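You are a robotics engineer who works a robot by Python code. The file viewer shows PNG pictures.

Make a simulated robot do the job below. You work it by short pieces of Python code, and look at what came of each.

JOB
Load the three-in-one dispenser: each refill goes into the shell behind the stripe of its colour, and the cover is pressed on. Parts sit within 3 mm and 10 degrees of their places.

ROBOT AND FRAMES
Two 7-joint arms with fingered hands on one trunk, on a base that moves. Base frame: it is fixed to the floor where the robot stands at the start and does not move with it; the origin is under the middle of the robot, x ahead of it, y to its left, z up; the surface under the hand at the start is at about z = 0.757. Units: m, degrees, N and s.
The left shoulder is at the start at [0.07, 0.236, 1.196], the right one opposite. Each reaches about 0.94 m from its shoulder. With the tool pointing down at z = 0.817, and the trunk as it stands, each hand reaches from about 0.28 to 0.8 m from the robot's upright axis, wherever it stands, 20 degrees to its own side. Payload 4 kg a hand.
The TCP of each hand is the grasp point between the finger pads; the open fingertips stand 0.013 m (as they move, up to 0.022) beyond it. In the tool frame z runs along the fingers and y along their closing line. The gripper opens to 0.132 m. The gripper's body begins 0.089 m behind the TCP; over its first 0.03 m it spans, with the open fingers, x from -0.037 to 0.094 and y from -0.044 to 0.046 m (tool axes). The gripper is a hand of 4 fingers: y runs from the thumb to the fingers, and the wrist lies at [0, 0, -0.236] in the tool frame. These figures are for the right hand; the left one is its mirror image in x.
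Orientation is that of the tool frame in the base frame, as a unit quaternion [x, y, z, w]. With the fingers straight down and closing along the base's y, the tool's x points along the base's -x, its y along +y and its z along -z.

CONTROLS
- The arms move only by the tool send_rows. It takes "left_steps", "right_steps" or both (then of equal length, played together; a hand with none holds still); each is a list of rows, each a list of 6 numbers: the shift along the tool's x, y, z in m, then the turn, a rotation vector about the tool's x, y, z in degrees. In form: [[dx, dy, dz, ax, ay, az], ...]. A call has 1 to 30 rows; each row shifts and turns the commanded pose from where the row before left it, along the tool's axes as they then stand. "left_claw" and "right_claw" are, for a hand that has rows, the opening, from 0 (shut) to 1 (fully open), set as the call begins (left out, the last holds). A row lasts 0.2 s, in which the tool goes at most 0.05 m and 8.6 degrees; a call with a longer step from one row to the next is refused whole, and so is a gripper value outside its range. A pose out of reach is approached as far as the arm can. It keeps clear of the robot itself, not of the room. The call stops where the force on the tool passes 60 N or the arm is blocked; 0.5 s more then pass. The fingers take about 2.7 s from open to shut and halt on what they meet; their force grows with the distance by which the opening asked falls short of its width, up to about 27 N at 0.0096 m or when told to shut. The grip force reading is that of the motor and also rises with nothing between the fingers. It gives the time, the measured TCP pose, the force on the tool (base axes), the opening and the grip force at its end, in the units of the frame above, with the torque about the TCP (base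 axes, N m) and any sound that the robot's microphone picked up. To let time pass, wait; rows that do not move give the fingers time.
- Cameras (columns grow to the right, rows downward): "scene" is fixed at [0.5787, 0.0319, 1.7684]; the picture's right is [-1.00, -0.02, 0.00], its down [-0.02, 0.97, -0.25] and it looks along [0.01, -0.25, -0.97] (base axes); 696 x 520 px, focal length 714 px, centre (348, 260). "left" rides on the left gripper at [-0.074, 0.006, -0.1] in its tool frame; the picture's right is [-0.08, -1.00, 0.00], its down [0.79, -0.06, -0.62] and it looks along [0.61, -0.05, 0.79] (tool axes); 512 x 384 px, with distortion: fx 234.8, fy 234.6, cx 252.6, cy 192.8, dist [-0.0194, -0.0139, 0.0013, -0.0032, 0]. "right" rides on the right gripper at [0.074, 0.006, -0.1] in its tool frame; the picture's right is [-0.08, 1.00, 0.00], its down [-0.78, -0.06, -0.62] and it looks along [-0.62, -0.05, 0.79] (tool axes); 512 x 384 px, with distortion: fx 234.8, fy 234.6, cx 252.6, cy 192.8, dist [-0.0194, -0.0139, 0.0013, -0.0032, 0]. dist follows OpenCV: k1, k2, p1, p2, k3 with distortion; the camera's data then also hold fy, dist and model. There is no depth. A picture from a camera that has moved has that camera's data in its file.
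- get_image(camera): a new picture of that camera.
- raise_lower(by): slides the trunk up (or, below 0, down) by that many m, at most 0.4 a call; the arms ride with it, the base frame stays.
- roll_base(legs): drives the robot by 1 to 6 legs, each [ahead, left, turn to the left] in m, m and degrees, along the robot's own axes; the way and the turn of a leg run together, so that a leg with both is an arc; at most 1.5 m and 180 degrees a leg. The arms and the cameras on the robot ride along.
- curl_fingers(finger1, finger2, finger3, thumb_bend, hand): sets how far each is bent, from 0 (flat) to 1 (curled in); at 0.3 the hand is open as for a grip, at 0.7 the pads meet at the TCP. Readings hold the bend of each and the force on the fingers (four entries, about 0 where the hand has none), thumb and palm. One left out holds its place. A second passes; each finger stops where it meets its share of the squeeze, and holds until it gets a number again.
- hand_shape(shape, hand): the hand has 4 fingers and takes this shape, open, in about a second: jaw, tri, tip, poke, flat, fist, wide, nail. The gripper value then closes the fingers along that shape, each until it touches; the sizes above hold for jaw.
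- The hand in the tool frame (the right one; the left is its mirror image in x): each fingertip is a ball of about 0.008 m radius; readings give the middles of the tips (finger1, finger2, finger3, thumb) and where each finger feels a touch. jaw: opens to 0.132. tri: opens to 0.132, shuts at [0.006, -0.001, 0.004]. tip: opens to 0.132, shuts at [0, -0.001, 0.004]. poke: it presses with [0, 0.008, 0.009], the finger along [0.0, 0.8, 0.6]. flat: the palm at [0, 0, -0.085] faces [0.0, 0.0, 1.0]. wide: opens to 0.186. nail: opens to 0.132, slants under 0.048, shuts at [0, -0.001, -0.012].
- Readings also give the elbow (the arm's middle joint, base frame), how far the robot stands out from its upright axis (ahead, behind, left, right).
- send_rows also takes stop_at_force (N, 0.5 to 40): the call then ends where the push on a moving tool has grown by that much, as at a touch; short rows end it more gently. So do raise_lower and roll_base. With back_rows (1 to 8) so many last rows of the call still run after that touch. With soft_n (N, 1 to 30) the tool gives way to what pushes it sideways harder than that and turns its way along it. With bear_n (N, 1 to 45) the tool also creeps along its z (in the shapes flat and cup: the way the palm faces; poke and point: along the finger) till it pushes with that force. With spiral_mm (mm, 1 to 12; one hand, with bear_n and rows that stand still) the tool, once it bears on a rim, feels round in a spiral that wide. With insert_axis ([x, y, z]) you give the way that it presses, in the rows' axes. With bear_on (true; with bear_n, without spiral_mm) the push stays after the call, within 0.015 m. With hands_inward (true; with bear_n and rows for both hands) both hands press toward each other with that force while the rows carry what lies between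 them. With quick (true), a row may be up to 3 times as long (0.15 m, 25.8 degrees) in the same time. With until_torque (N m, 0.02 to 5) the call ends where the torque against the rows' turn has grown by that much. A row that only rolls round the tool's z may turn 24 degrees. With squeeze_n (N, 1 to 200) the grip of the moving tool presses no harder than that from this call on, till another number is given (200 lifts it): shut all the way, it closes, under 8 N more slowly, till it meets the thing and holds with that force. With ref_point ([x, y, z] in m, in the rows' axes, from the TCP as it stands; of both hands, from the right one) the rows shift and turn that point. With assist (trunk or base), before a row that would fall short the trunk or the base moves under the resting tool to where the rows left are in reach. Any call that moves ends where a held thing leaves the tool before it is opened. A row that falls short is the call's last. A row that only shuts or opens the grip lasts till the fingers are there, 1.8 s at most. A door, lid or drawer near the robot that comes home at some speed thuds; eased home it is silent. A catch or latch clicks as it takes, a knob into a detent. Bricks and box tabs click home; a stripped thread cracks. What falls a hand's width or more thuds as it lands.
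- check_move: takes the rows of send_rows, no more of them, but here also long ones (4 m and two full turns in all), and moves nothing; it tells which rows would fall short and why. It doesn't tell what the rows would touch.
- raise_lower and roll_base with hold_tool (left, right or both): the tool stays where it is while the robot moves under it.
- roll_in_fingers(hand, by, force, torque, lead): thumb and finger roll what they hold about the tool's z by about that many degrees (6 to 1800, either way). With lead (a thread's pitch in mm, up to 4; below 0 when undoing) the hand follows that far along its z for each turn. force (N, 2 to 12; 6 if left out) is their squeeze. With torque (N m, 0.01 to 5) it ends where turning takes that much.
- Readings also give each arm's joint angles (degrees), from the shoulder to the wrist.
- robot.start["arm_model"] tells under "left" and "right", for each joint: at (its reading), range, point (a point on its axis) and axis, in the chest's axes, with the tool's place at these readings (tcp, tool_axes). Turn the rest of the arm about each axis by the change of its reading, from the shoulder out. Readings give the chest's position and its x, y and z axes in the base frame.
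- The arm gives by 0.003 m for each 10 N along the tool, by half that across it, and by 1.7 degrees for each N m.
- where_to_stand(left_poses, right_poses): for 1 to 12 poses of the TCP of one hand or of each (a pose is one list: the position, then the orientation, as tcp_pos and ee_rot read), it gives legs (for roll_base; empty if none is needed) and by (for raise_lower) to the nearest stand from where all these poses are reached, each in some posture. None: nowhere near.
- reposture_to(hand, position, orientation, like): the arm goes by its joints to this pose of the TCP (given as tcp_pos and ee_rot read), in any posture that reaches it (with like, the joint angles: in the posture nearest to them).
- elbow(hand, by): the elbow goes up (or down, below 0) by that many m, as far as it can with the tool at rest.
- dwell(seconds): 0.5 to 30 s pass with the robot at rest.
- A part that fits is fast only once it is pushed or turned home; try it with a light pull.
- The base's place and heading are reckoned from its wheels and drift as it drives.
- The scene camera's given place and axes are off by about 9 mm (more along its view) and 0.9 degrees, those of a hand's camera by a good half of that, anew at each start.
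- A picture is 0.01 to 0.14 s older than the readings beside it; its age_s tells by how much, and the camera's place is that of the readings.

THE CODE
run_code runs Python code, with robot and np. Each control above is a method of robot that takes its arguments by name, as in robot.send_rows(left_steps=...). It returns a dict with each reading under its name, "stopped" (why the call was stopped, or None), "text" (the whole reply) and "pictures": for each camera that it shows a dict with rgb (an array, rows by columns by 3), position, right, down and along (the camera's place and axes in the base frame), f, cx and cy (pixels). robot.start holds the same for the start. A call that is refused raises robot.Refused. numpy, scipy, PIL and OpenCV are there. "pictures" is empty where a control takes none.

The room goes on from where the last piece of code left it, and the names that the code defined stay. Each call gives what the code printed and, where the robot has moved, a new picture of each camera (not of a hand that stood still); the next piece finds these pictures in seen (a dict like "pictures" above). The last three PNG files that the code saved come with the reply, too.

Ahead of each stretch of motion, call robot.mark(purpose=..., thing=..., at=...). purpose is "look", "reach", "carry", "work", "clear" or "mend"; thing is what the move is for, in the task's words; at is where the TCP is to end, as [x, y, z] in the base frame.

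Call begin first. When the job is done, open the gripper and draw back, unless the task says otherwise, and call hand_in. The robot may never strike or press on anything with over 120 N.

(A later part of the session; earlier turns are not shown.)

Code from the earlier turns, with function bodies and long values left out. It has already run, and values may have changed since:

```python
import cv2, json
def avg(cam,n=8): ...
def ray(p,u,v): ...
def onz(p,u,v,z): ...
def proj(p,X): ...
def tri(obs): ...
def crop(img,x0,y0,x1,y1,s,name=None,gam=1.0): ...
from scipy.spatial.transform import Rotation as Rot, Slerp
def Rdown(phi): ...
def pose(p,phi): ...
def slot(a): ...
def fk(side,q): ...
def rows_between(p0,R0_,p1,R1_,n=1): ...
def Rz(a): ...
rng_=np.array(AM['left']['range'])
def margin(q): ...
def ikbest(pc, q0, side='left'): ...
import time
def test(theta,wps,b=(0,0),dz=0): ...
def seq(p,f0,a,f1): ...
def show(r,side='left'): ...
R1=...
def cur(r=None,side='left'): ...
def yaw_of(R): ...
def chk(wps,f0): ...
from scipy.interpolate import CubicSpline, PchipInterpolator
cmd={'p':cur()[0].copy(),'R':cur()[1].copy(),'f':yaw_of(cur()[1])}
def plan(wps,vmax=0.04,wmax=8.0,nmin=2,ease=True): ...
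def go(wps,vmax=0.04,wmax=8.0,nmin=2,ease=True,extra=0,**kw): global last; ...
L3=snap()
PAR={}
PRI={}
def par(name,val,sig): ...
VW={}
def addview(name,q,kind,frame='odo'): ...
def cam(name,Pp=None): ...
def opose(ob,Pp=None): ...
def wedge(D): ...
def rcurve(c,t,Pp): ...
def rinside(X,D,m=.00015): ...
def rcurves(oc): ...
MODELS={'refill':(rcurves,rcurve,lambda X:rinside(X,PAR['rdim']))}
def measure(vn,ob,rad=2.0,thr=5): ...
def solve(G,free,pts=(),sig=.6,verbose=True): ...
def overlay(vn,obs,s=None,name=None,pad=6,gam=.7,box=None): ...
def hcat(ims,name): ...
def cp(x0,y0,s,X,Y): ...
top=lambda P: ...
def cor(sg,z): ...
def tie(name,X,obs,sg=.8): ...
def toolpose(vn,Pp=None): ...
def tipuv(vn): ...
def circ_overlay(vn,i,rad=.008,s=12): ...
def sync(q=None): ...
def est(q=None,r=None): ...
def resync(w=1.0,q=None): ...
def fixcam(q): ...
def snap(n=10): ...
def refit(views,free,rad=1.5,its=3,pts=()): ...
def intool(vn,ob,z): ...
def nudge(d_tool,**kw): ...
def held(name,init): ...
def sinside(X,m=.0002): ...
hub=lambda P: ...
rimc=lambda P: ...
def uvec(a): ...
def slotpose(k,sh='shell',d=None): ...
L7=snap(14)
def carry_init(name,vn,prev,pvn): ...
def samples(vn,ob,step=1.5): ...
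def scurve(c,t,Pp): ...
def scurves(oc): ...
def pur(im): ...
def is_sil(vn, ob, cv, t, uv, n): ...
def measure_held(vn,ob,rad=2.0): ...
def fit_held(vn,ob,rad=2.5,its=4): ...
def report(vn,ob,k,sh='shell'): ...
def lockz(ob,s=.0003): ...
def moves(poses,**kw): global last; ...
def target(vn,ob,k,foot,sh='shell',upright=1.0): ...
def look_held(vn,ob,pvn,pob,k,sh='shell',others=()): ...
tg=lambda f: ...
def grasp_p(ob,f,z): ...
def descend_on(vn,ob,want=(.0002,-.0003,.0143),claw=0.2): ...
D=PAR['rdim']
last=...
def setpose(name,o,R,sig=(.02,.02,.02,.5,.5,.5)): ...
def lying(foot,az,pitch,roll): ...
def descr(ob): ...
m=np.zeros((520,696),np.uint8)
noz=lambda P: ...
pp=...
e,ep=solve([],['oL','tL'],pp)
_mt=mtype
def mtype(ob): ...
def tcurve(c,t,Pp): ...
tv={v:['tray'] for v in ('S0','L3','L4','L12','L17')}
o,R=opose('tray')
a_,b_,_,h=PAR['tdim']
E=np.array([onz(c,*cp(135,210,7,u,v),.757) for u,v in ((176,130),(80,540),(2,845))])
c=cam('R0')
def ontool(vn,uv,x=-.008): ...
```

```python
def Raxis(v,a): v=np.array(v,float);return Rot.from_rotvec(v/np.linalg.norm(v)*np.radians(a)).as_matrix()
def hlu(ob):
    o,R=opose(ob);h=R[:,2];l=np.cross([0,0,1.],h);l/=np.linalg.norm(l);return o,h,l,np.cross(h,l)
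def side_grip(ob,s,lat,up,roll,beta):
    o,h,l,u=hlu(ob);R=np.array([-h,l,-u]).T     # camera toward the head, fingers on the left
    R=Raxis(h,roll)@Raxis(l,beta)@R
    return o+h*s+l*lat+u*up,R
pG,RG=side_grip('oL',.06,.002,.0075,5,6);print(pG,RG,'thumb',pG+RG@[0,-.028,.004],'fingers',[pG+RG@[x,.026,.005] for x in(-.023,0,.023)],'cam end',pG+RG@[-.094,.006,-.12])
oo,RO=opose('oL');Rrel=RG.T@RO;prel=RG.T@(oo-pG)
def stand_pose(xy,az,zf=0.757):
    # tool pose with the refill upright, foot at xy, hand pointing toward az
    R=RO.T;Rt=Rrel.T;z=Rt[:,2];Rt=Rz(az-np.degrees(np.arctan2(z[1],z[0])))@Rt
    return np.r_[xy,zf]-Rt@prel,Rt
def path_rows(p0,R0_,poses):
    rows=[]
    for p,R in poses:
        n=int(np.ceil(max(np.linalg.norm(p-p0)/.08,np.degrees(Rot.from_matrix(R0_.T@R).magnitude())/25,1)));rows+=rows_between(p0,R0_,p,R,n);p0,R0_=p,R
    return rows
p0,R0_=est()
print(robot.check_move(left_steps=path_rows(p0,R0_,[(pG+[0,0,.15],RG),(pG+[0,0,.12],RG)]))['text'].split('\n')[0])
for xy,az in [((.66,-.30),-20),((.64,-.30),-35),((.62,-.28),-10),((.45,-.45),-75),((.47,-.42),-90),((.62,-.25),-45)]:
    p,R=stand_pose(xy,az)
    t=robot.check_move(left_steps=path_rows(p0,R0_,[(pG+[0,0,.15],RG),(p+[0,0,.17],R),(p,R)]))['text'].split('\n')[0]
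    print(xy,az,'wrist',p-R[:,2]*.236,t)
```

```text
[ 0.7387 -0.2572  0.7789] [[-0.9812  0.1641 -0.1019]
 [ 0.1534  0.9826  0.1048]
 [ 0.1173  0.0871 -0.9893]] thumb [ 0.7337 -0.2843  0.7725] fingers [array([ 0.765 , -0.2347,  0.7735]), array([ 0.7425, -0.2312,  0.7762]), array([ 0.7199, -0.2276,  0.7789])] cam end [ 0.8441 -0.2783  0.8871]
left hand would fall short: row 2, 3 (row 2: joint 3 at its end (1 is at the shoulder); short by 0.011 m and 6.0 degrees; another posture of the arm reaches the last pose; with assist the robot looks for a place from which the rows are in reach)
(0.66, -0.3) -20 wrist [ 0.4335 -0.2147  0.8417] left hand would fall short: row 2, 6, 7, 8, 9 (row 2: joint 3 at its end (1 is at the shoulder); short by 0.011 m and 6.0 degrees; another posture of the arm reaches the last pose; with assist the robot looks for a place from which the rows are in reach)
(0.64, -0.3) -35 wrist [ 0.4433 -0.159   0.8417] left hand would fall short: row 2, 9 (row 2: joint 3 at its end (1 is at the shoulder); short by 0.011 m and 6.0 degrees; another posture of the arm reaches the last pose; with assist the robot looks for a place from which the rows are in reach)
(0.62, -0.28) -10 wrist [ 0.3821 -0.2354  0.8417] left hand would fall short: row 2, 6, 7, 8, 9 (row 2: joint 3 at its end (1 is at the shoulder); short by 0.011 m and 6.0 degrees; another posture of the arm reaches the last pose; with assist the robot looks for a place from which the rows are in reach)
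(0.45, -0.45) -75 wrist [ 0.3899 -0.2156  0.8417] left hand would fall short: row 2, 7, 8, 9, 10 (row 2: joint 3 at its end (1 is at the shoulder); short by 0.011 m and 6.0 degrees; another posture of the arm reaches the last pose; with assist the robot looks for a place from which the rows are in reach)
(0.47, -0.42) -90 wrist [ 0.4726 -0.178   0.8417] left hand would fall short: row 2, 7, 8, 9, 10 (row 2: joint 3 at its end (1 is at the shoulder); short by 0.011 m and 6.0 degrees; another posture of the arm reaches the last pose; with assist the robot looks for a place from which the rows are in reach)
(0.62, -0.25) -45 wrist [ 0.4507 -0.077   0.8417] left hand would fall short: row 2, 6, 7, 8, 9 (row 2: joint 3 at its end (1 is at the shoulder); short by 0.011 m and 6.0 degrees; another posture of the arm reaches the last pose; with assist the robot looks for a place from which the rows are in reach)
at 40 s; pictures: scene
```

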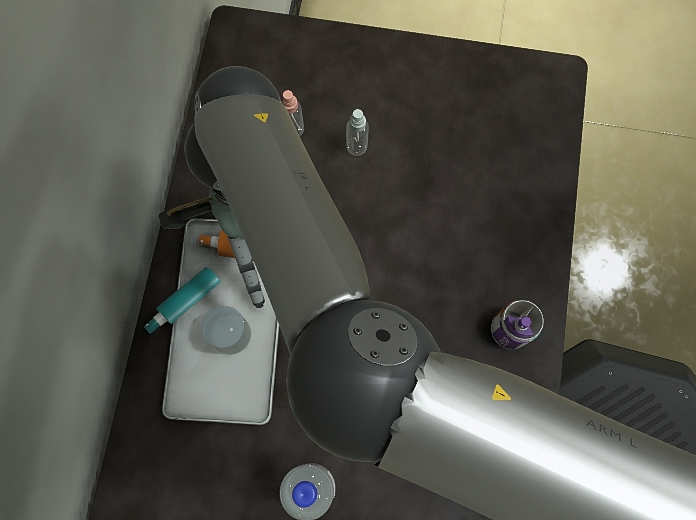

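```python
def chest(st): bx,by,th,dz=st;return np.array([bx,by,1.1947+dz])+Rz(th)@[0.004,0,0],Rz(th)
def jac(side,q):
    p,R,pts,axs=fk(side,q);J=np.vstack([np.cross(axs,p-pts).T,axs.T])*np.pi/180;return p,R,pts,J
def track(q,pc,Rc,its=25,side='left'):
    q=np.array(q,float);mid=rng_.mean(1);hw=(rng_[:,1]-rng_[:,0])/2
    for i in range(its):
        p,R,pts,J=jac(side,q);e=np.r_[pc-p,Rot.from_matrix(Rc@R.T).as_rotvec()*.25];J=J.copy();J[3:]*=.25
        Ji=J.T@np.linalg.inv(J@J.T+1e-8*np.eye(6));m=np.minimum(q-rng_[:,0],rng_[:,1]-q)
        g=-np.sign(q-mid)*np.exp(-np.maximum(m,-5)/10)*6
        dq=Ji@e+(np.eye(7)-Ji@J)@g;dq*=min(1,12/np.abs(dq).max());q=np.clip(q+dq,rng_[:,0]-15,rng_[:,1]+15)
    p,R,pts,J=jac(side,q);err=np.linalg.norm(pc-p)+.25*Rot.from_matrix(Rc@R.T).magnitude()
    return q,np.minimum(q-rng_[:,0],rng_[:,1]-q),err,pts
def follow(st,poses,q,verbose=True,n=3):
    o,M=chest(st);p,R,_,_=fk('left',q);p=M@p+o;R=M@R;out=[]
    for pn,Rn in poses:
        sl=Slerp([0,1],Rot.from_matrix([R,Rn]));worst=99
        for t in np.arange(1,n+1)/n:
            q,m,err,pts=track(q,M.T@(p+(pn-p)*t-o),M.T@sl(t).as_matrix(),its=12 if t<1 else 20)
        p,R=pn,Rn;out.append(m.min() if err<.002 else -50)
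        if verbose: print('   q',np.round(q),'margin',round(m.min(),1),'j',m.argmin()+1,'err',round(err,4),'elbow',np.round(M@pts[3]+o,3),'wrist',np.round(M@pts[5]+o,3))
    return np.array(out),q
qn=np.array(last['left_joint angles']);st0=(0.0104,0.0739,-60.3,0.122)
for st in (st0,(0.0104,0.0739,-60.3,0.0),(0.10,0.0,-50,0.05)):
  print(st)
  for xy,az in [((.66,-.30),-20),((.64,-.30),-35),((.45,-.45),-75)]:
    p,R=stand_pose(xy,az);print(' ',xy,az)
    follow(st,[(pG,RG),(pG+[0,0,.1],RG),(p+[0,0,.14],R),(p,R)],qn)
```

```text
(0.0104, 0.0739, -60.3, 0.122)
  (0.66, -0.3) -20
   q [  72.   21. -162.   17.   -2.   65.  -62.] margin -15.0 j 3 err 0.117 elbow [ 0.502 -0.076  1.191] wrist [ 0.744 -0.284  1.024]
   q [  83.   20. -162.   20.  -42.   66.  -97.] margin -15.0 j 3 err 0.0072 elbow [ 0.505 -0.098  1.248] wrist [ 0.762 -0.283  1.112]
   q [  83.    8. -151.   81.  -99.  -61.  -14.] margin -15.0 j 5 err 0.0287 elbow [ 0.449 -0.149  1.249] wrist [ 0.432 -0.216  0.977]
   q [  62.   16. -131.   58.  -62.  -85.  -63.] margin 15.6 j 3 err 0.0 elbow [ 0.459 -0.087  1.141] wrist [ 0.433 -0.215  0.842]
  (0.64, -0.3) -35
   q [  72.   21. -162.   17.   -2.   65.  -62.] margin -15.0 j 3 err 0.117 elbow [ 0.502 -0.076  1.191] wrist [ 0.744 -0.284  1.024]
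   q [  83.   20. -162.   20.  -42.   66.  -97.] margin -15.0 j 3 err 0.0072 elbow [ 0.505 -0.098  1.248] wrist [ 0.762 -0.283  1.112]
   q [  88.   33. -143.  102.  -48.  -95.  -79.] margin 4.3 j 3 err 0.0 elbow [ 0.55  -0.045  1.283] wrist [ 0.443 -0.159  0.982]
   q [  69.   16. -151.   73.  -48.  -87.  -64.] margin -4.0 j 3 err 0.0001 elbow [ 0.474 -0.096  1.174] wrist [ 0.443 -0.159  0.842]
  (0.45, -0.45) -75
   q [  72.   21. -162.   17.   -2.   65.  -62.] margin -15.0 j 3 err 0.117 elbow [ 0.502 -0.076  1.191] wrist [ 0.744 -0.284  1.024]
   q [  83.   20. -162.   20.  -42.   66.  -97.] margin -15.0 j 3 err 0.0072 elbow [ 0.505 -0.098  1.248] wrist [ 0.762 -0.283  1.112]
   q [  79.   26. -150.   93.   71.  -50. -187.] margin -15.0 j 7 err 0.0259 elbow [ 0.523 -0.069  1.228] wrist [ 0.39  -0.215  0.982]
   q [  58.   17. -148.   61.   66.  -45. -179.] margin -6.9 j 7 err 0.0001 elbow [ 0.46  -0.062  1.115] wrist [ 0.39  -0.215  0.842]
(0.0104, 0.0739, -60.3, 0.0)
  (0.66, -0.3) -20
   q [  86.   20. -161.   22.  -48.   65. -102.] margin -14.2 j 3 err 0.0001 elbow [ 0.508 -0.1    1.144] wrist [ 0.763 -0.282  1.013]
   q [  99.   21. -162.   30.  -62.   66. -113.] margin -15.0 j 3 err 0.0023 elbow [ 0.512 -0.1    1.216] wrist [ 0.762 -0.282  1.113]
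   q [ 105.    4. -159.  103.  -99.  -48.  -12.] margin -14.8 j 5 err 0.0001 elbow [ 0.434 -0.16   1.257] wrist [ 0.433 -0.215  0.982]
   q [  80.    9. -149.   77.  -99.  -64.  -16.] margin -15.0 j 5 err 0.0212 elbow [ 0.449 -0.144  1.109] wrist [ 0.432 -0.216  0.838]
  (0.64, -0.3) -35
   q [  86.   20. -161.   22.  -48.   65. -102.] margin -14.2 j 3 err 0.0001 elbow [ 0.508 -0.1    1.144] wrist [ 0.763 -0.282  1.013]
   q [  99.   21. -162.   30.  -62.   66. -113.] margin -15.0 j 3 err 0.0023 elbow [ 0.512 -0.1    1.216] wrist [ 0.762 -0.282  1.113]
   q [  93.   49. -122.  116.  -68.  -95.  -85.] margin 16.2 j 5 err 0.0 elbow [0.586 0.035 1.192] wrist [ 0.443 -0.159  0.982]
   q [  83.   31. -138.   96.  -63.  -96.  -66.] margin 8.8 j 3 err 0.0 elbow [ 0.541 -0.052  1.133] wrist [ 0.443 -0.159  0.842]
  (0.45, -0.45) -75
   q [  86.   20. -161.   22.  -48.   65. -102.] margin -14.2 j 3 err 0.0001 elbow [ 0.508 -0.1    1.144] wrist [ 0.763 -0.282  1.013]
   q [  99.   21. -162.   30.  -62.   66. -113.] margin -15.0 j 3 err 0.0023 elbow [ 0.512 -0.1    1.216] wrist [ 0.762 -0.282  1.113]
   q [  98.   32. -151.  112.   63.  -55. -187.] margin -15.0 j 7 err 0.0233 elbow [ 0.551 -0.047  1.208] wrist [ 0.39  -0.215  0.982]
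   q [  76.   25. -150.   90.   71.  -49. -187.] margin -15.0 j 7 err 0.022 elbow [ 0.517 -0.069  1.091] wrist [ 0.39  -0.215  0.842]
(0.1, 0.0, -50, 0.05)
  (0.66, -0.3) -20
   q [  88.   26. -127.   53.  -65.   25. -108.] margin 19.1 j 5 err 0.0 elbow [ 0.631 -0.068  1.216] wrist [ 0.763 -0.282  1.013]
   q [ 101.   29. -129.   64.  -70.   29. -105.] margin 13.7 j 5 err 0.0 elbow [ 0.64  -0.048  1.288] wrist [ 0.763 -0.282  1.113]
   q [  97.  -23. -162.  108.  -99.  -33.    9.] margin -15.0 j 3 err 0.0549 elbow [ 0.42  -0.238  1.257] wrist [ 0.42  -0.218  0.977]
   q [  71.  -16. -162.   77.  -99.  -49.    1.] margin -15.0 j 3 err 0.0851 elbow [ 0.444 -0.202  1.111] wrist [ 0.421 -0.22   0.832]
  (0.64, -0.3) -35
   q [  88.   26. -127.   53.  -65.   25. -108.] margin 19.1 j 5 err 0.0 elbow [ 0.631 -0.068  1.216] wrist [ 0.763 -0.282  1.013]
   q [ 101.   29. -129.   64.  -70.   29. -105.] margin 13.7 j 5 err 0.0 elbow [ 0.64  -0.048  1.288] wrist [ 0.763 -0.282  1.113]
   q [  95.  -29. -162.  118.  -99.  -42.   26.] margin -15.0 j 3 err 0.1934 elbow [ 0.385 -0.246  1.241] wrist [ 0.377 -0.166  0.972]
   q [  70.  -18. -162.   85.  -99.  -56.   18.] margin -15.0 j 3 err 0.2185 elbow [ 0.426 -0.205  1.105] wrist [ 0.376 -0.182  0.829]
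  (0.45, -0.45) -75
   q [  88.   26. -127.   53.  -65.   25. -108.] margin 19.1 j 5 err 0.0 elbow [ 0.631 -0.068  1.216] wrist [ 0.763 -0.282  1.013]
   q [ 101.   29. -129.   64.  -70.   29. -105.] margin 13.7 j 5 err 0.0 elbow [ 0.64  -0.048  1.288] wrist [ 0.763 -0.282  1.113]
   q [ 111.  -17. -160.  118.  -20.  -92.  -83.] margin -13.4 j 3 err 0.0001 elbow [ 0.443 -0.218  1.334] wrist [ 0.39  -0.215  0.982]
   q [  80.  -21. -162.   90.  -69.  -95.  -41.] margin -15.0 j 3 err 0.0266 elbow [ 0.425 -0.225  1.159] wrist [ 0.375 -0.221  0.844]
at 40 s; pictures: none, as the robot has not moved
```

```python
c=cam('R1');print('right leg foot',onz(c,310,75,0))
rr=robot.get_image(camera='right')['pictures']['right'];print('leg foot now',onz(rr,310,75,0),'corner',onz(rr,345,146,.757))
print([ (k,PAR[k]) for k in PAR if k.startswith('pt_')], onz(cam('S0'),304.5,494,.92))
OBS=dict(shell=(.35,-.137,.03,.882),pcap=(*PAR['pt_pcap'][:2],.019,.868),kcap=(*PAR['pt_kcap'][:2],.02,.85),blue=(.63,.078,.036,.94),clr=(*PAR['pt_clr'][:2],.017,.87),k2=(*PAR['pt_k2'][:2],.017,.87),cover=(.749,-.13,.03,.812))
def clearance(p,R,wr,el):
    S=[(el+(wr-el)*t,.052) for t in np.linspace(0,1,12)]+[(p+R@[0,0,z],.048) for z in np.linspace(-.236,-.09,6)]+[(p+R@[x,y,z],.012) for x in(-.023,.023) for y,z in((.075,0),(.07,-.04),(-.075,0),(-.07,-.04),(0,0))]
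    best=(9,'')
    for k,(x,y,r_,zt) in OBS.items():
        for c_,rad in S:
            d=np.hypot(max(np.hypot(c_[0]-x,c_[1]-y)-r_,0),max(c_[2]-zt,0))-rad
            if d<best[0]: best=(round(d,3),k)
    return best
pT,RT=side_grip('tL',.045,0,.0075,0,0)
t0=time.time();res=[]
for st in [(0.0104,0.0739,-60.3,0.0),(.07,.07,-60,.05),(.11,.07,-60,.05),(.11,.07,-60,.13),(.10,.02,-60,.08),(.10,.04,-72,.08)]:
    m0,q=follow(st,[(pT,RT),(pG,RG),(pG+[0,0,.1],RG)],qn,False);print(st,np.round(m0))
    o,M=chest(st)
    for xy,az in [((.68,-.33),-72),((.66,-.33),-80),((.63,-.34),-90),((.64,-.30),-35),((.72,-.34),-55),((.74,-.36),-40),((.45,-.50),-90),((.36,-.48),-110),((.62,-.54),-60),((.75,-.25),-20)]:
        p,R=stand_pose(xy,az);m,q2=follow(st,[(p+[0,0,.14],R),(p,R)],q,False,n=4);pts=fk('left',q2)[2]
        if m.min()>0: print('     ',xy,az,np.round(m),clearance(p,R,M@pts[5]+o,M@pts[3]+o),np.round(q2))
print(time.time()-t0)
```

```text
right leg foot [ 0.2281 -0.5237  0.    ]
leg foot now [ 0.2641 -0.5363  0.    ] corner [ 0.2059 -0.5698  0.757 ]
[('pt_shell', array([ 0.3502, -0.1371,  0.8325])), ('pt_pcap', array([ 0.5188, -0.1286,  0.8708])), ('pt_kcap', array([ 0.5239, -0.031 ,  0.8507])), ('pt_k2', array([ 0.6664, -0.4512,  0.867 ])), ('pt_clr', array([ 0.5689, -0.4212,  0.8673]))] [0.6314 0.0774 0.92  ]
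(0.0104, 0.0739, -60.3, 0.0) [ 16. -14. -50.]
      (0.64, -0.3) -35 [17.  9.] (np.float64(-0.004), 'pcap') [  83.   31. -138.   96.  -63.  -96.  -66.]
      (0.74, -0.36) -40 [1. 5.] (np.float64(-0.012), 'pcap') [  76.   41. -142.   78.   47.  -61. -167.]
      (0.62, -0.54) -60 [10. 11.] (np.float64(-0.048), 'clr') [  74.   24. -136.   60.   35.  -45. -161.]
      (0.75, -0.25) -20 [17.  8.] (np.float64(-0.047), 'pcap') [  84.   38. -139.   88.  -52.  -87.  -76.]
(0.07, 0.07, -60, 0.05) [19. 15. 11.]
      (0.62, -0.54) -60 [5. 9.] (np.float64(-0.048), 'clr') [  68.   17. -138.   57.   39.  -51. -161.]
(0.11, 0.07, -60, 0.05) [18. 19. 13.]
(0.11, 0.07, -60, 0.13) [25. 19. 16.]
      (0.62, -0.54) -60 [ 1. 12.] (np.float64(-0.048), 'clr') [  52.    6. -135.   32.   38.  -45. -158.]
(0.1, 0.02, -60, 0.08) [22. 21. 14.]
(0.1, 0.04, -72, 0.08) [23. 21. 11.]
3.715670347213745
at 40 s; pictures: none, as the robot has not moved
```

```python
def allik(st,p,R,n=14,seed=0):
    o,M=chest(st);rs=np.random.RandomState(seed);out=[]
    for i in range(n):
        q0=rng_[:,0]+(rng_[:,1]-rng_[:,0])*(.15+.7*rs.rand(7))
        q,m,err,pts=track(q0,M.T@(p-o),M.T@R,its=70)
        if err<.002 and m.min()>3 and not any(np.abs(q-x[1]).max()<20 for x in out): out.append((round(m.min()),np.round(q),clearance(p,R,M@pts[5]+o,M@pts[3]+o),np.round(M@pts[3]+o,2)))
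    return sorted(out,key=lambda x:-x[0])
t0=time.time()
st=(.09,.05,-55,.13)
for nm,(p,R) in dict(oG=(pG,RG),tG=(pT,RT)).items():
    for x in allik(st,p,R): print(nm,x)
for xy,az in [((.68,-.33),-72),((.63,-.34),-90),((.72,-.33),-55),((.66,-.30),-20),((.45,-.50),-90),((.33,-.5),-100),((.62,.22),10),((.76,.12),-5)]:
    for x in allik(st,*stand_pose(xy,az),n=10): print(xy,az,x)
print(time.time()-t0)
```

```text
oG (23, array([ 40.,   7.,   7.,  43.,  17., -92., 110.]), (np.float64(0.012), 'cover'), array([ 0.5 , -0.05,  1.08]))
oG (23, array([ 51.,   3.,  12.,  25.,  51., -81.,  76.]), (np.float64(0.012), 'cover'), array([ 0.51, -0.09,  1.13]))
oG (16, array([ 43.,  12.,  10.,  37., -36., -89., 156.]), (np.float64(0.012), 'cover'), array([ 0.53, -0.04,  1.1 ]))
oG (5, array([  74.,   13., -142.,   22.,  -53.,   45., -106.]), (np.float64(0.012), 'cover'), array([ 0.56, -0.1 ,  1.21]))
tG (25, array([ 32.,  12.,   6.,  55.,  32., -88., 147.]), (np.float64(-0.012), 'cover'), array([ 0.5 , -0.  ,  1.06]))
tG (21, array([ 79.,   1., 126.,  49.,  49.,  19.,  40.]), (np.float64(-0.012), 'cover'), array([ 0.54, -0.13,  1.24]))
tG (18, array([  70.,   34., -100.,   39.,  -66.,   -2.,  -73.]), (np.float64(-0.012), 'cover'), array([ 0.63, -0.01,  1.22]))
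tG (17, array([68., -1., 94., 38., 67., -3., 63.]), (np.float64(-0.012), 'cover'), array([ 0.53, -0.12,  1.2 ]))
tG (13, array([ 64.,  34., -78.,  34., -71., -17., -84.]), (np.float64(-0.012), 'cover'), array([ 0.62, -0.  ,  1.2 ]))
tG (12, array([  51.,   31.,  -32.,   33.,  -72.,  -52., -104.]), (np.float64(-0.012), 'cover'), array([0.6 , 0.01, 1.15]))
tG (11, array([ 58.,  33., -57.,  32., -73., -33., -93.]), (np.float64(-0.012), 'cover'), array([0.61, 0.  , 1.18]))
(0.68, -0.33) -72 (34, array([ 11.,  38., -51.,  71.,  28.,  14., 138.]), (np.float64(-0.014), 'blue'), array([0.53, 0.18, 1.04]))
(0.68, -0.33) -72 (21, array([  5.,  -2.,  32.,  67., -48.,   4.,  72.]), (np.float64(-0.022), 'kcap'), array([0.36, 0.08, 0.98]))
(0.68, -0.33) -72 (6, array([ 37., -17., 109.,  56., -77., -50.,  30.]), (np.float64(-0.013), 'pcap'), array([ 0.38, -0.07,  1.05]))
(0.63, -0.34) -90 (33, array([ 17.,  41., -58.,  68.,  19.,  28., 139.]), (np.float64(-0.025), 'blue'), array([0.55, 0.17, 1.06]))
(0.63, -0.34) -90 (17, array([ 11.,   4.,  34.,  56., -67.,   0.,  67.]), (np.float64(-0.007), 'kcap'), array([0.41, 0.08, 0.99]))
(0.63, -0.34) -90 (8, array([ 59., -14., 139.,  66., -33., -97., -29.]), (np.float64(0.016), 'pcap'), array([ 0.43, -0.14,  1.13]))
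(0.63, -0.34) -90 (8, array([ 60., -15., 130.,  69.,   9., -98., -63.]), (np.float64(0.015), 'pcap'), array([ 0.43, -0.14,  1.14]))
(0.72, -0.33) -55 (42, array([  1.,  19., -19.,  72.,  17.,  10., 114.]), (np.float64(-0.018), 'kcap'), array([0.43, 0.15, 0.99]))
(0.72, -0.33) -55 (38, array([ 10.,  30., -46.,  69.,  37.,   3., 134.]), (np.float64(-0.01), 'pcap'), array([0.49, 0.15, 1.02]))
(0.72, -0.33) -55 (22, array([  1.,  -1.,  16.,  72., -16.,  10.,  84.]), (np.float64(-0.026), 'pcap'), array([0.34, 0.1 , 0.98]))
(0.72, -0.33) -55 (7, array([ 10., -16.,  46.,  68., -40.,   1.,  60.]), (np.float64(-0.041), 'pcap'), array([0.31, 0.02, 0.99]))
(0.66, -0.3) -20 (20, array([  5.,  -3., -28.,  63.,  63.,   4., 108.]), (np.float64(-0.029), 'shell'), array([0.33, 0.06, 0.98]))
(0.66, -0.3) -20 (9, array([  1., -14.,  -7.,  69.,  45.,  17.,  93.]), (np.float64(-0.043), 'shell'), array([0.27, 0.05, 0.99]))
(0.66, -0.3) -20 (6, array([  61.,   16., -141.,   72.,   25., -100., -141.]), (np.float64(0.021), 'pcap'), array([ 0.55, -0.06,  1.14]))
(0.45, -0.5) -90 (40, array([ 22.,  17., -63.,  63.,  20.,  12., 127.]), (np.float64(0.006), 'pcap'), array([0.47, 0.05, 1.02]))
(0.45, -0.5) -90 (12, array([  8., -11.,   7.,  59., -38.,   4.,  66.]), (np.float64(-0.022), 'shell'), array([0.32, 0.02, 0.99]))
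(0.33, -0.5) -100 (37, array([ 22.,  14., -69.,  66.,  18.,  12., 123.]), (np.float64(-0.022), 'shell'), array([0.45, 0.05, 1.01]))
(0.33, -0.5) -100 (14, array([  4.,  -9., -10.,  64., -33.,   7.,  71.]), (np.float64(-0.042), 'shell'), array([0.3 , 0.05, 0.99]))
(0.62, 0.22) 10 (19, array([-47.,  -2.,   4.,  98.,  62.,  12., 125.]), (np.float64(0.021), 'blue'), array([0.18, 0.31, 1.06]))
(0.76, 0.12) -5 (25, array([-35.,  21.,  -5.,  90.,  59.,  -1., 130.]), (np.float64(-0.028), 'blue'), array([0.33, 0.33, 1.04]))
(0.76, 0.12) -5 (20, array([-32.,  -3.,  23.,  94.,  27.,  12., 111.]), (np.float64(-0.028), 'blue'), array([0.23, 0.25, 1.01]))
(0.76, 0.12) -5 (3, array([ 28., -20., 126.,  88., -67.,  -6.,  54.]), (np.float64(-0.028), 'blue'), array([ 0.33, -0.04,  1.02]))
4.12766170501709
at 40 s; pictures: none, as the robot has not moved
```

```python
t0=time.time();res=[]
pG,RG=side_grip('oL',.062,.002,.0075,4,4);Rrel=RG.T@RO;prel=RG.T@(oo-pG)
import itertools
for bx,by,th_,dz_ in itertools.product((.03,.06,.09),(.03,.07,.11),(-60,-70),(.04,.12)):
    st=(bx,by,th_,dz_);o,M=chest(st)
    m0,q=follow(st,[(pT,RT),(pG,RG),(pG+[0,0,.05],RG)],qn,False,n=2)
    if m0.min()<4: continue
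    ms,_=follow(st,[(np.array([.5,-.16,1.01]),Rdown(40)),(np.array([.345,-.135,.99]),Rdown(40))],q,False,n=2)
    best=[]
    for xy,az in [((.66,-.30),-20),((.66,-.31),-30),((.72,-.33),-20),((.72,-.34),-30),((.76,-.35),-25),((.74,-.33),-12)]:
        p,R=stand_pose(xy,az);m,q2=follow(st,[(p+[0,0,.03],R),(p,R)],q,False,n=5);pts=fk('left',q2)[2];cl=clearance(p,R,M@pts[5]+o,M@pts[3]+o)
        if m.min()>2 and cl[0]>.005: best.append((xy,az,round(m.min()),float(cl[0])))
    print(st,np.round(m0),np.round(ms),best)
print(time.time()-t0)
```

```text
(0.03, 0.03, -60, 0.04) [19. 17. 14.] [ 5. -8.] [((0.72, -0.33), -20, 20, 0.018), ((0.74, -0.33), -12, 13, 0.033)]
(0.03, 0.03, -60, 0.12) [26.  6. 18.] [ 6. -5.] [((0.66, -0.3), -20, 12, 0.026), ((0.66, -0.31), -30, 3, 0.007), ((0.72, -0.33), -20, 11, 0.026), ((0.74, -0.33), -12, 21, 0.037)]
(0.03, 0.03, -70, 0.04) [19. 19. 13.] [-11. -50.] [((0.72, -0.33), -20, 14, 0.02)]
(0.03, 0.03, -70, 0.12) [28. 22. 21.] [ -4. -12.] [((0.66, -0.3), -20, 7, 0.025), ((0.72, -0.33), -20, 17, 0.029), ((0.74, -0.33), -12, 22, 0.037)]
(0.03, 0.07, -70, 0.04) [19. 19. 14.] [-2. -9.] [((0.72, -0.33), -20, 18, 0.017), ((0.76, -0.35), -25, 3, 0.028)]
(0.03, 0.07, -70, 0.12) [27. 14. 20.] [ 1. -6.] [((0.66, -0.3), -20, 10, 0.025), ((0.72, -0.33), -20, 17, 0.026), ((0.76, -0.35), -25, 4, 0.025), ((0.74, -0.33), -12, 27, 0.037)]
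(0.03, 0.11, -70, 0.04) [19. 10. 14.] [ 3. -1.] [((0.72, -0.33), -20, 22, 0.015), ((0.76, -0.35), -25, 7, 0.021), ((0.74, -0.33), -12, 10, 0.031)]
(0.06, 0.03, -60, 0.04) [18. 19. 15.] [ 7. -9.] [((0.72, -0.33), -20, 8, 0.013), ((0.76, -0.35), -25, 6, 0.028)]
(0.06, 0.03, -60, 0.12) [26. 20. 20.] [ 7. -6.] [((0.66, -0.3), -20, 7, 0.02), ((0.72, -0.33), -20, 17, 0.025), ((0.76, -0.35), -25, 3, 0.028), ((0.74, -0.33), -12, 22, 0.037)]
(0.06, 0.03, -70, 0.04) [18. 19. 13.] [ -6. -50.] [((0.76, -0.35), -25, 9, 0.032)]
(0.06, 0.03, -70, 0.12) [28. 25. 21.] [ -2. -14.] [((0.72, -0.33), -20, 15, 0.027), ((0.76, -0.35), -25, 4, 0.035), ((0.74, -0.33), -12, 15, 0.037)]
(0.06, 0.07, -60, 0.04) [18. 17. 14.] [ 9. -2.] [((0.72, -0.33), -20, 16, 0.011), ((0.76, -0.35), -25, 8, 0.023)]
(0.06, 0.07, -70, 0.04) [18. 19. 14.] [  1. -10.] [((0.76, -0.35), -25, 11, 0.029)]
(0.06, 0.07, -70, 0.12) [27. 22. 21.] [ 3. -7.] [((0.72, -0.33), -20, 20, 0.025), ((0.72, -0.34), -30, 3, 0.007), ((0.76, -0.35), -25, 8, 0.029), ((0.74, -0.33), -12, 18, 0.037)]
(0.06, 0.11, -70, 0.04) [18. 19. 14.] [ 5. -2.] [((0.76, -0.35), -25, 11, 0.024)]
(0.06, 0.11, -70, 0.12) [26. 12. 20.] [5. 0.] [((0.66, -0.3), -20, 9, 0.02), ((0.72, -0.33), -20, 22, 0.023), ((0.76, -0.35), -25, 10, 0.023), ((0.74, -0.33), -12, 22, 0.037)]
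(0.09, 0.03, -60, 0.04) [18. 20. 16.] [  5. -10.] [((0.76, -0.35), -25, 14, 0.028)]
(0.09, 0.03, -60, 0.12) [25. 23. 21.] [ 7. -7.] [((0.72, -0.33), -20, 15, 0.023), ((0.72, -0.34), -30, 5, 0.006), ((0.76, -0.35), -25, 6, 0.03), ((0.74, -0.33), -12, 13, 0.037)]
(0.09, 0.03, -70, 0.04) [18. 19. 13.] [ -2. -50.] [((0.76, -0.35), -25, 15, 0.031)]
(0.09, 0.03, -70, 0.12) [28. 26. 21.] [ -1. -14.] [((0.72, -0.33), -20, 9, 0.025), ((0.72, -0.34), -30, 9, 0.009), ((0.76, -0.35), -25, 12, 0.035)]
(0.09, 0.07, -60, 0.04) [18. 20. 15.] [10. -2.] [((0.76, -0.35), -25, 13, 0.024)]
(0.09, 0.07, -60, 0.12) [24. 19. 20.] [10.  0.] [((0.72, -0.33), -20, 20, 0.022), ((0.76, -0.35), -25, 8, 0.024), ((0.74, -0.33), -12, 17, 0.037)]
(0.09, 0.07, -70, 0.04) [18. 19. 14.] [  4. -11.] [((0.76, -0.35), -25, 19, 0.028)]
(0.09, 0.07, -70, 0.12) [27. 25. 21.] [ 5. -7.] [((0.72, -0.33), -20, 13, 0.023), ((0.72, -0.34), -30, 11, 0.006), ((0.76, -0.35), -25, 12, 0.031)]
(0.09, 0.11, -60, 0.04) [17. 15. 15.] [11.  5.] [((0.76, -0.35), -25, 13, 0.019)]
(0.09, 0.11, -70, 0.04) [18. 20. 15.] [ 7. -3.] [((0.76, -0.35), -25, 18, 0.025)]
(0.09, 0.11, -70, 0.12) [26. 21. 20.] [ 7. -0.] [((0.72, -0.33), -20, 20, 0.021), ((0.76, -0.35), -25, 13, 0.025), ((0.74, -0.33), -12, 11, 0.037)]
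13.74014949798584
at 40 s; pictures: none, as the robot has not moved
```

```python
for bx,by,th_,dz_ in itertools.product((.08,.105),(.09,.11),(-56,-60.3),(.122,.16)):
    st=(bx,by,th_,dz_);o,M=chest(st)
    m0,q=follow(st,[(pT,RT),(pG,RG),(pG+[0,0,.05],RG)],qn,False,n=2)
    ms,_=follow(st,[(np.array([.5,-.16,1.01]),Rdown(40)),(np.array([.345,-.135,1.0]),Rdown(40)),(np.array([.345,-.135,.96]),Rdown(40))],q,False,n=2)
    best=[]
    for xy,az in [((.73,-.335),-20),((.74,-.335),-15),((.76,-.34),-20)]:
        p,R=stand_pose(xy,az);m,q2=follow(st,[(p+[0,0,.03],R),(p,R)],q,False,n=5);pts=fk('left',q2)[2];cl=clearance(p,R,M@pts[5]+o,M@pts[3]+o)
        best.append((round(m.min()),float(cl[0])))
    print(st,np.round(m0),np.round(ms),best)
def emu(st,poses):
    # check_move as if the robot stood at st
    o0,M0=np.array(last['chest position']),Rz(last['robot x, y, heading'][2]);o,M=chest(st);T=M0@M.T
    p0,R0_=est();return robot.check_move(left_steps=path_rows(p0,R0_,[(T@(p-o)+o0,T@R) for p,R in poses]))['text'].split('\n')[0]
for st in [(.10,.105,-60.3,.122),(.09,.09,-60.3,.122)]:
    ps,Rs=stand_pose((.74,-.335),-17)
    print(emu(st,[(pG+[0,0,.1],RG),(pG,RG),(pG+[0,0,.05],RG),(ps+[0,0,.03],Rs),(ps,Rs),(ps-Rs[:,2]*.04+[0,0,.03],Rs),(np.array([.74,-.335,.92]),Rdown(20)),(np.array([.74,-.335,.86]),Rdown(20))]))
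    print(emu(st,[(np.array([.72,-.32,.97]),Rdown(20)),(np.array([.5,-.2,1.0]),Rdown(40)),(np.array([.34,-.135,1.0]),Rdown(40)),(np.array([.34,-.135,.86]),Rdown(40))]))
```

```text
(0.08, 0.09, -56, 0.122) [ 21. -11.   3.] [11.  7.  9.] [(14, 0.02), (19, 0.03), (13, 0.02)]
(0.08, 0.09, -56, 0.16) [  2. -50.  -7.] [13.  9. 13.] [(13, 0.02), (16, 0.029), (11, 0.015)]
(0.08, 0.09, -60.3, 0.122) [24.  4. 18.] [10.  4.  6.] [(17, 0.023), (21, 0.034), (14, 0.025)]
(0.08, 0.09, -60.3, 0.16) [23. -9.  8.] [10.  6. 10.] [(15, 0.023), (19, 0.034), (13, 0.022)]
(0.08, 0.11, -56, 0.122) [  5. -50.  -9.] [13. 11. 13.] [(15, 0.016), (18, 0.027), (13, 0.015)]
(0.08, 0.11, -56, 0.16) [-13. -50. -50.] [16. 13. 16.] [(12, 0.015), (-50, 0.026), (-50, 0.011)]
(0.08, 0.11, -60.3, 0.122) [23. -8.  5.] [10.  7. 10.] [(17, 0.02), (21, 0.03), (15, 0.02)]
(0.08, 0.11, -60.3, 0.16) [  7. -50.  -5.] [12. 10. 13.] [(15, 0.02), (18, 0.029), (13, 0.016)]
(0.105, 0.09, -56, 0.122) [23.  4. 18.] [12.  7.  9.] [(16, 0.02), (21, 0.03), (14, 0.022)]
(0.105, 0.09, -56, 0.16) [ 24. -10.   8.] [12.  9. 12.] [(14, 0.02), (18, 0.03), (12, 0.018)]
(0.105, 0.09, -60.3, 0.122) [24. 18. 20.] [11.  3.  6.] [(20, 0.022), (21, 0.033), (16, 0.026)]
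(0.105, 0.09, -60.3, 0.16) [27.  7. 22.] [11.  6.  9.] [(16, 0.024), (21, 0.034), (15, 0.024)]
(0.105, 0.11, -56, 0.122) [23. -9.  5.] [12. 11. 13.] [(16, 0.017), (20, 0.027), (14, 0.017)]
(0.105, 0.11, -56, 0.16) [  9. -50.  -5.] [13. 13. 16.] [(14, 0.016), (10, 0.025), (12, 0.011)]
(0.105, 0.11, -60.3, 0.122) [24.  7. 19.] [11.  7. 10.] [(19, 0.02), (23, 0.031), (16, 0.022)]
(0.105, 0.11, -60.3, 0.16) [26. -7. 11.] [11. 10. 13.] [(16, 0.02), (20, 0.03), (14, 0.019)]
every row is in reach
every row is in reach
every row is in reach
every row is in reach
at 40 s; pictures: scene
```

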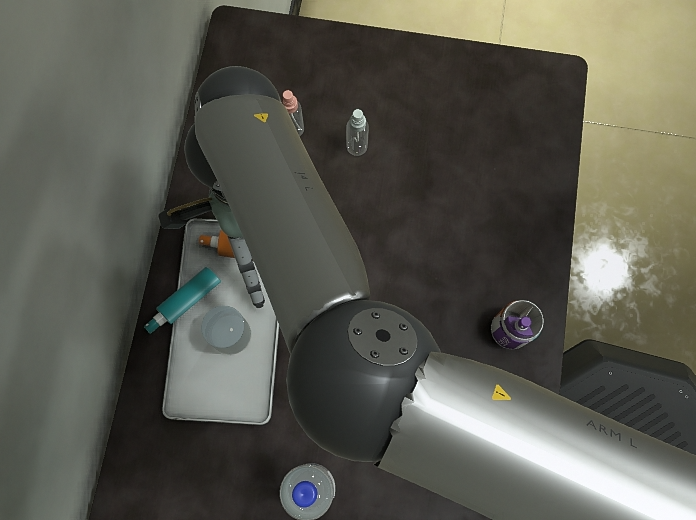

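```python
robot.mark(purpose='mend',thing='orange refill',at=[float(x) for x in pG])
d=Rz(60.3)@[0.105-0.0104,0.095-0.0739,0]
r=robot.roll_base(legs=[[float(d[0]),float(d[1]),0]],hold_tool='left');last=r;show(r)
r=robot.hand_shape(shape='jaw',hand='left');last=r;show(r)
resync(1.0)
L18=snap(10);addview('L18',L18,'left')
overlay('L18',['oL','tray'],2,'a.png',box=(0,0,512,384))
```

```text
t 42.2 stopped None | p [0.6989, -0.2501, 0.9] q [-0.146, 0.989, -0.001, 0.001] F [-0.3, 0.3, -0.7] T [-0.02, 0.0, 0.04] w 0.0 gf 11.8
  ff [0.1, 0.0, 0.0, 0.1, 0.0, 0.0] tips [[-0.0233, 0.0871, -0.0003], [0.0004, 0.0067, 0.0056], [0.0238, 0.0774, 0.0026], [0.0004, -0.006, 0.0035]] j [93.4, 41.6, -116.8, 76.1, -66.3, 7.9, -67.5] base [0.1033, 0.0936, -60.3] chest [0.109, 0.0916, 1.3187]
t 43.1 stopped None | p [0.6997, -0.2511, 0.9004] q [-0.146, 0.989, -0.002, 0.002] F [-0.1, -0.8, 0.5] T [0.0, -0.06, -0.01] w 0.132 gf 0.0
  ff [0.0, 0.1, 0.0, 0.1, 0.0, 0.0] tips [[-0.0231, 0.0742, 0.0048], [0.0001, 0.0691, 0.0084], [0.0231, 0.0741, 0.0056], [-0.0005, -0.0665, 0.0069]] j [93.4, 41.6, -116.8, 76.0, -66.3, 8.0, -67.5] base [0.1029, 0.0935, -60.3] chest [0.1073, 0.0928, 1.3187]
at 43 s; pictures: scene, right, left, a.png
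```

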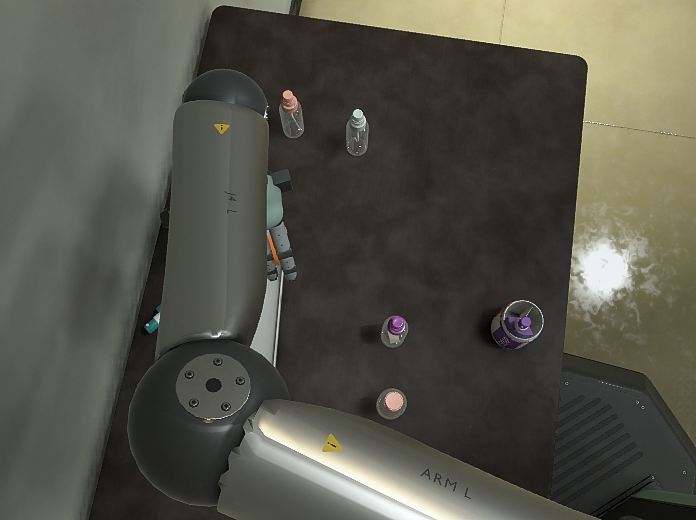

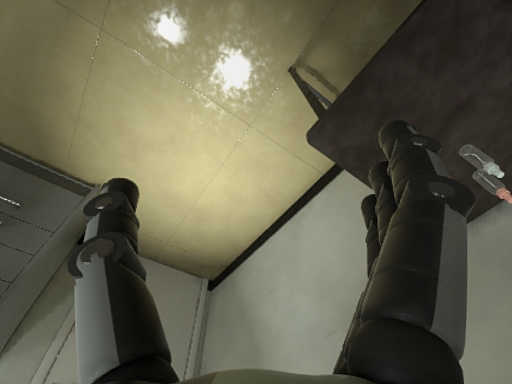

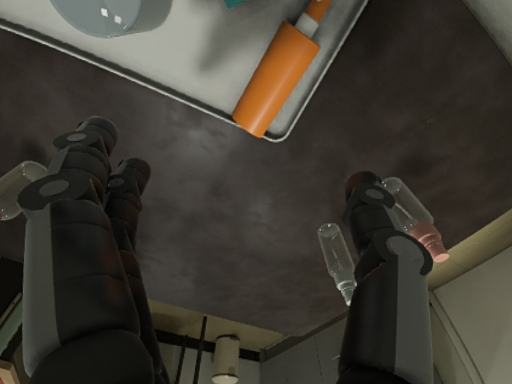

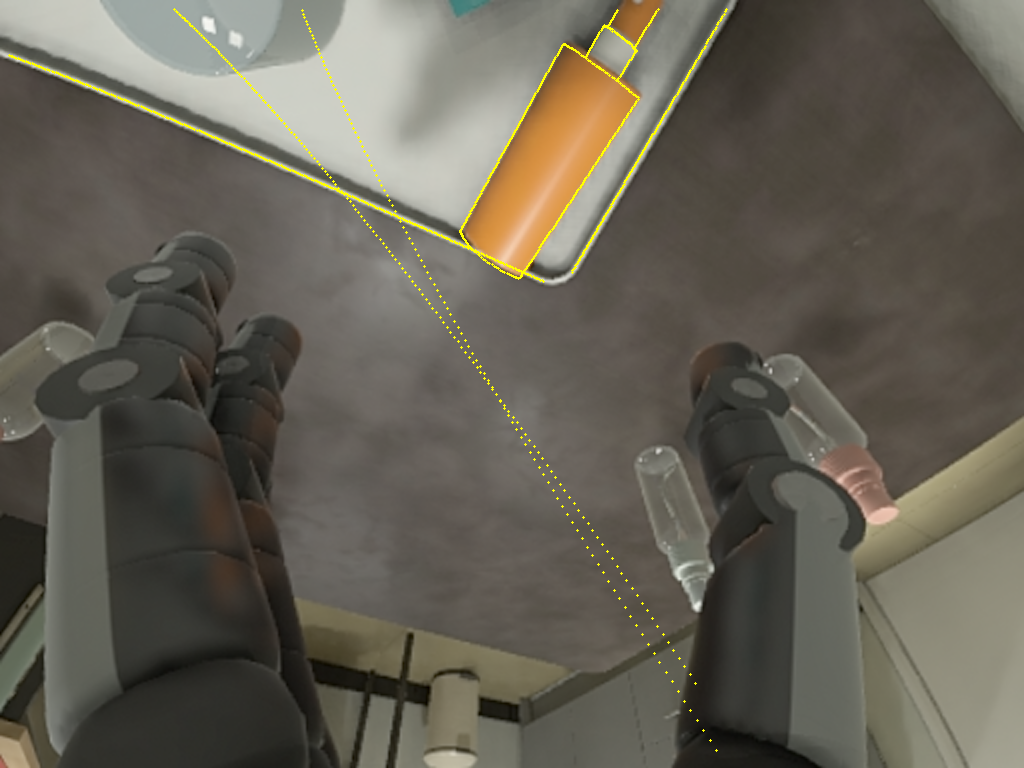

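```python
def proj(p,X):
    X=np.atleast_2d(X)-np.array(p['position'])
    z=np.maximum(X@p['along'],1e-4);x=X@p['right']/z;y=X@p['down']/z
    if 'dist' in p:
        k1,k2,p1,p2,k3=p['dist'];r2=np.minimum(x*x+y*y,2.5);s=1+k1*r2+k2*r2*r2;xc=np.clip(x,-2,2);yc=np.clip(y,-2,2)
        xd=x*s+2*p1*xc*yc+p2*(r2+2*xc*xc);yd=y*s+p1*(r2+2*yc*yc)+2*p2*xc*yc
        return np.c_[np.clip(p['f']*xd+p['cx'],-2000,2500),np.clip(p['fy']*yd+p['cy'],-2000,2500)]
    return np.c_[p['f']*x+p['cx'],p['f']*y+p['cy']]
PRI['v_L18'][1][:]=[.002,.002,.0006,.0015,.0015,.004]
refit(dict(L18=['oL','tray']),['v_L18'],rad=2.5,its=3);print(PAR['v_L18'])
def smooth(poses,vmax=.03,wmax=7.5):
    """rows along a smooth path through full poses, eased at both ends"""
    Ps=np.array([cmd['p']]+[p for p,R in poses]);Rs=Rot.from_matrix([cmd['R']]+[R for p,R in poses])
    seg=np.maximum(np.linalg.norm(np.diff(Ps,axis=0),axis=1)/vmax,np.degrees((Rs[:-1].inv()*Rs[1:]).magnitude())/wmax)+1e-6;s=np.r_[0,np.cumsum(seg)]
    qs=Rs.as_quat()
    for i in range(1,len(qs)):
        if qs[i]@qs[i-1]<0: qs[i]*=-1
    sp=PchipInterpolator(s,np.c_[Ps,qs]);ss=np.linspace(0,s[-1],400);Q=sp(ss);RR=Rot.from_quat(Q[:,3:])
    c=np.r_[0,np.cumsum(np.maximum(np.linalg.norm(np.diff(Q[:,:3],axis=0),axis=1)/vmax,np.degrees((RR[:-1].inv()*RR[1:]).magnitude())/wmax)+1e-9)]
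    n=max(2,int(np.ceil(c[-1])));w=np.r_[.35,.7,np.ones(n-1),.65,.3] if n>=5 else np.r_[.5,np.ones(n-1),.5]
    Q=sp(np.interp(np.cumsum(w)/w.sum()*c[-1],c,ss));assert len(Q)<=30,len(Q)
    return [(q[:3],Rot.from_quat(q[3:]).as_matrix(),1) for q in Q]
pG,RG=side_grip('oL',.062,.003,.0075,4,4)
r=moves(smooth([(pG+[-.005,0,.07],RG),(pG+[0,0,.026],RG)],vmax=.014),left_claw=0.32)
L19=snap(10);addview('L19',L19,'left');PRI['v_L19'][1][:]=[.0015,.0015,.0006,.0015,.0015,.003]
refit(dict(L19=['oL','tray']),['v_L19'],rad=2.5,its=3);print(PAR['v_L19'])
def tips_hlu(vn,ob):
    p,R=toolpose(vn);o,h,l,u=hlu(ob);T=np.array(VW[vn]['q']['r']['left_fingertips'])@R.T+p
    return np.round(np.c_[(T-o)@h,(T-o)@l,(T-o)@u,T[:,2]-.7613]*1000,1)
print(tips_hlu('L19','oL'))
overlay('L19',['oL','tray'],4,'a.png',box=(130,0,390,260))
```

```text
edges 543 med 0.10223903509145602 pts rms 0
[-0.0004  0.0004 -0.0011 -0.0006  0.0005 -0.0014]
t 45.8 stopped None | p [0.7421, -0.2578, 0.8028] q [0.082, 0.995, 0.038, -0.039] F [0.3, 0.7, 0.5] T [0.0, 0.02, 0.01] w 0.0437 gf 0.1
  ff [0.0, 0.1, 0.0, 0.1, 0.0, 0.0] tips [[-0.024, 0.029, 0.0047], [0.0002, 0.0284, 0.0061], [0.0231, 0.0299, 0.0054], [0.0004, -0.0318, 0.0036]] j [79.5, 23.6, -126.8, 35.8, -60.9, 28.7, -108.3] base [0.103, 0.0935, -60.3] chest [0.1064, 0.0909, 1.321]
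   ["left joints allow a turn about the tool's z of: [80.0, -300.0]"]
edges 625 med 0.2586901582241301 pts rms 0
[-0.0009  0.0004 -0.001  -0.0008  0.0003  0.001 ]
[[ 84.8  31.2  26.4  36.2]
 [ 60.5  30.6  26.7  36.8]
 [ 37.8  31.9  29.1  39.5]
 [ 60.5 -29.6  25.2  35.2]]
at 46 s; pictures: scene, left, a.png
```

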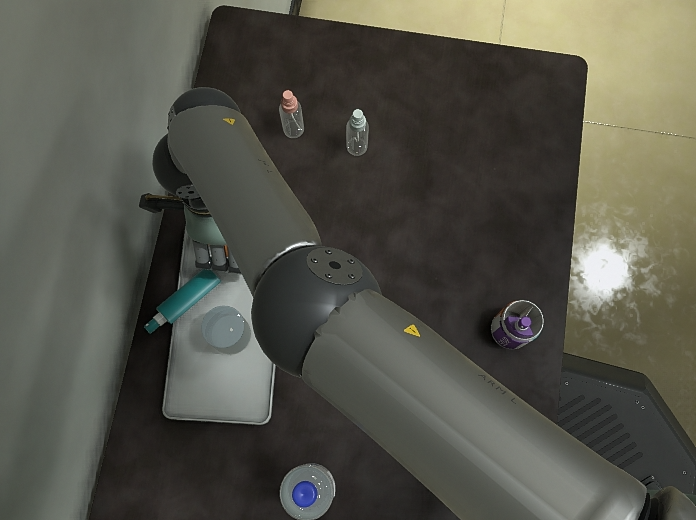

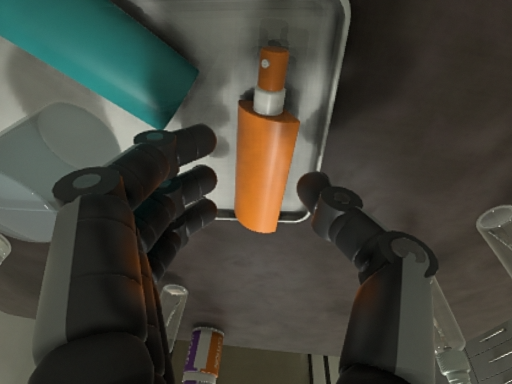

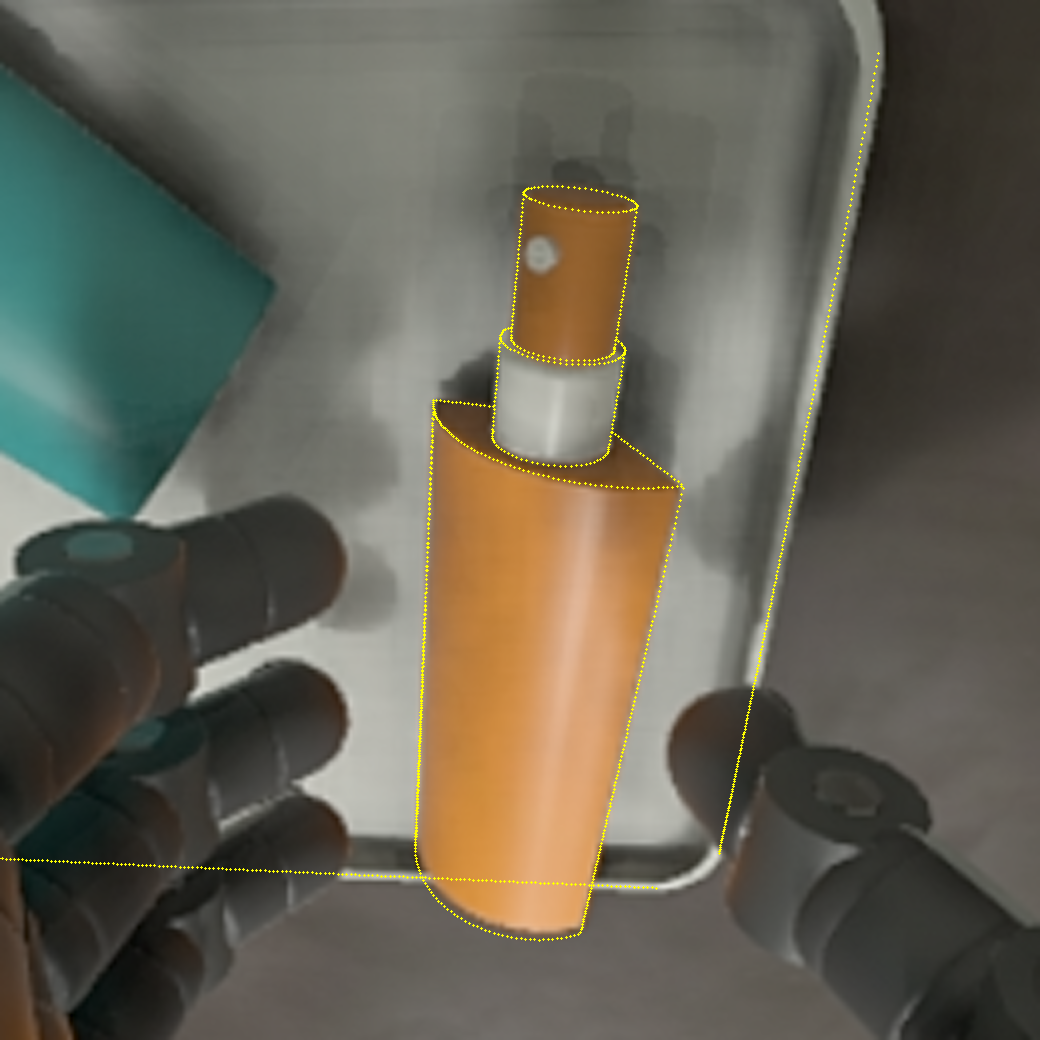

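```python
o,h,l,u=hlu('oL');p0=cmd['p'].copy()
r=moves([(p0+l*-.0006+[0,0,-.015],cmd['R'],3),(p0+l*.001+[0,0,-.023],cmd['R'],3)],left_claw=0.29,stop_at_force=3)
print(r['left_touch'])
L20=snap(10);addview('L20',L20,'left');PRI['v_L20'][1][:]=[.0015,.0015,.0006,.0015,.0015,.003]
refit(dict(L20=['oL','tray']),['v_L20'],rad=2.5,its=3);print(PAR['v_L20']);print(tips_hlu('L20','oL'))
overlay('L20',['oL'],4,'a.png',box=(130,0,390,280))
```

```text
t 48.1 stopped None | p [0.7409, -0.2555, 0.7803] q [0.082, 0.995, 0.037, -0.038] F [-1.2, 0.4, 0.0] T [0.02, 0.0, -0.02] w 0.0382 gf 0.1
  ff [0.0, 0.0, 0.0, 0.0, 0.1, 0.0] tips [[-0.0228, 0.0271, 0.0048], [0.0001, 0.027, 0.0053], [0.0237, 0.0264, 0.005], [-0.0001, -0.0289, 0.0046]] j [76.5, 21.8, -128.2, 31.7, -58.5, 30.4, -108.3] base [0.103, 0.0935, -60.3] chest [0.1064, 0.091, 1.321]
   ["left joints allow a turn about the tool's z of: [80.0, -290.0]"]
Traceback (most recent call last):
  File "code49", line 4, in <module>
    print(r['left_touch'])
          ~^^^^^^^^^^^^^^
KeyError: 'left_touch'
at 48 s; pictures: scene, left
```

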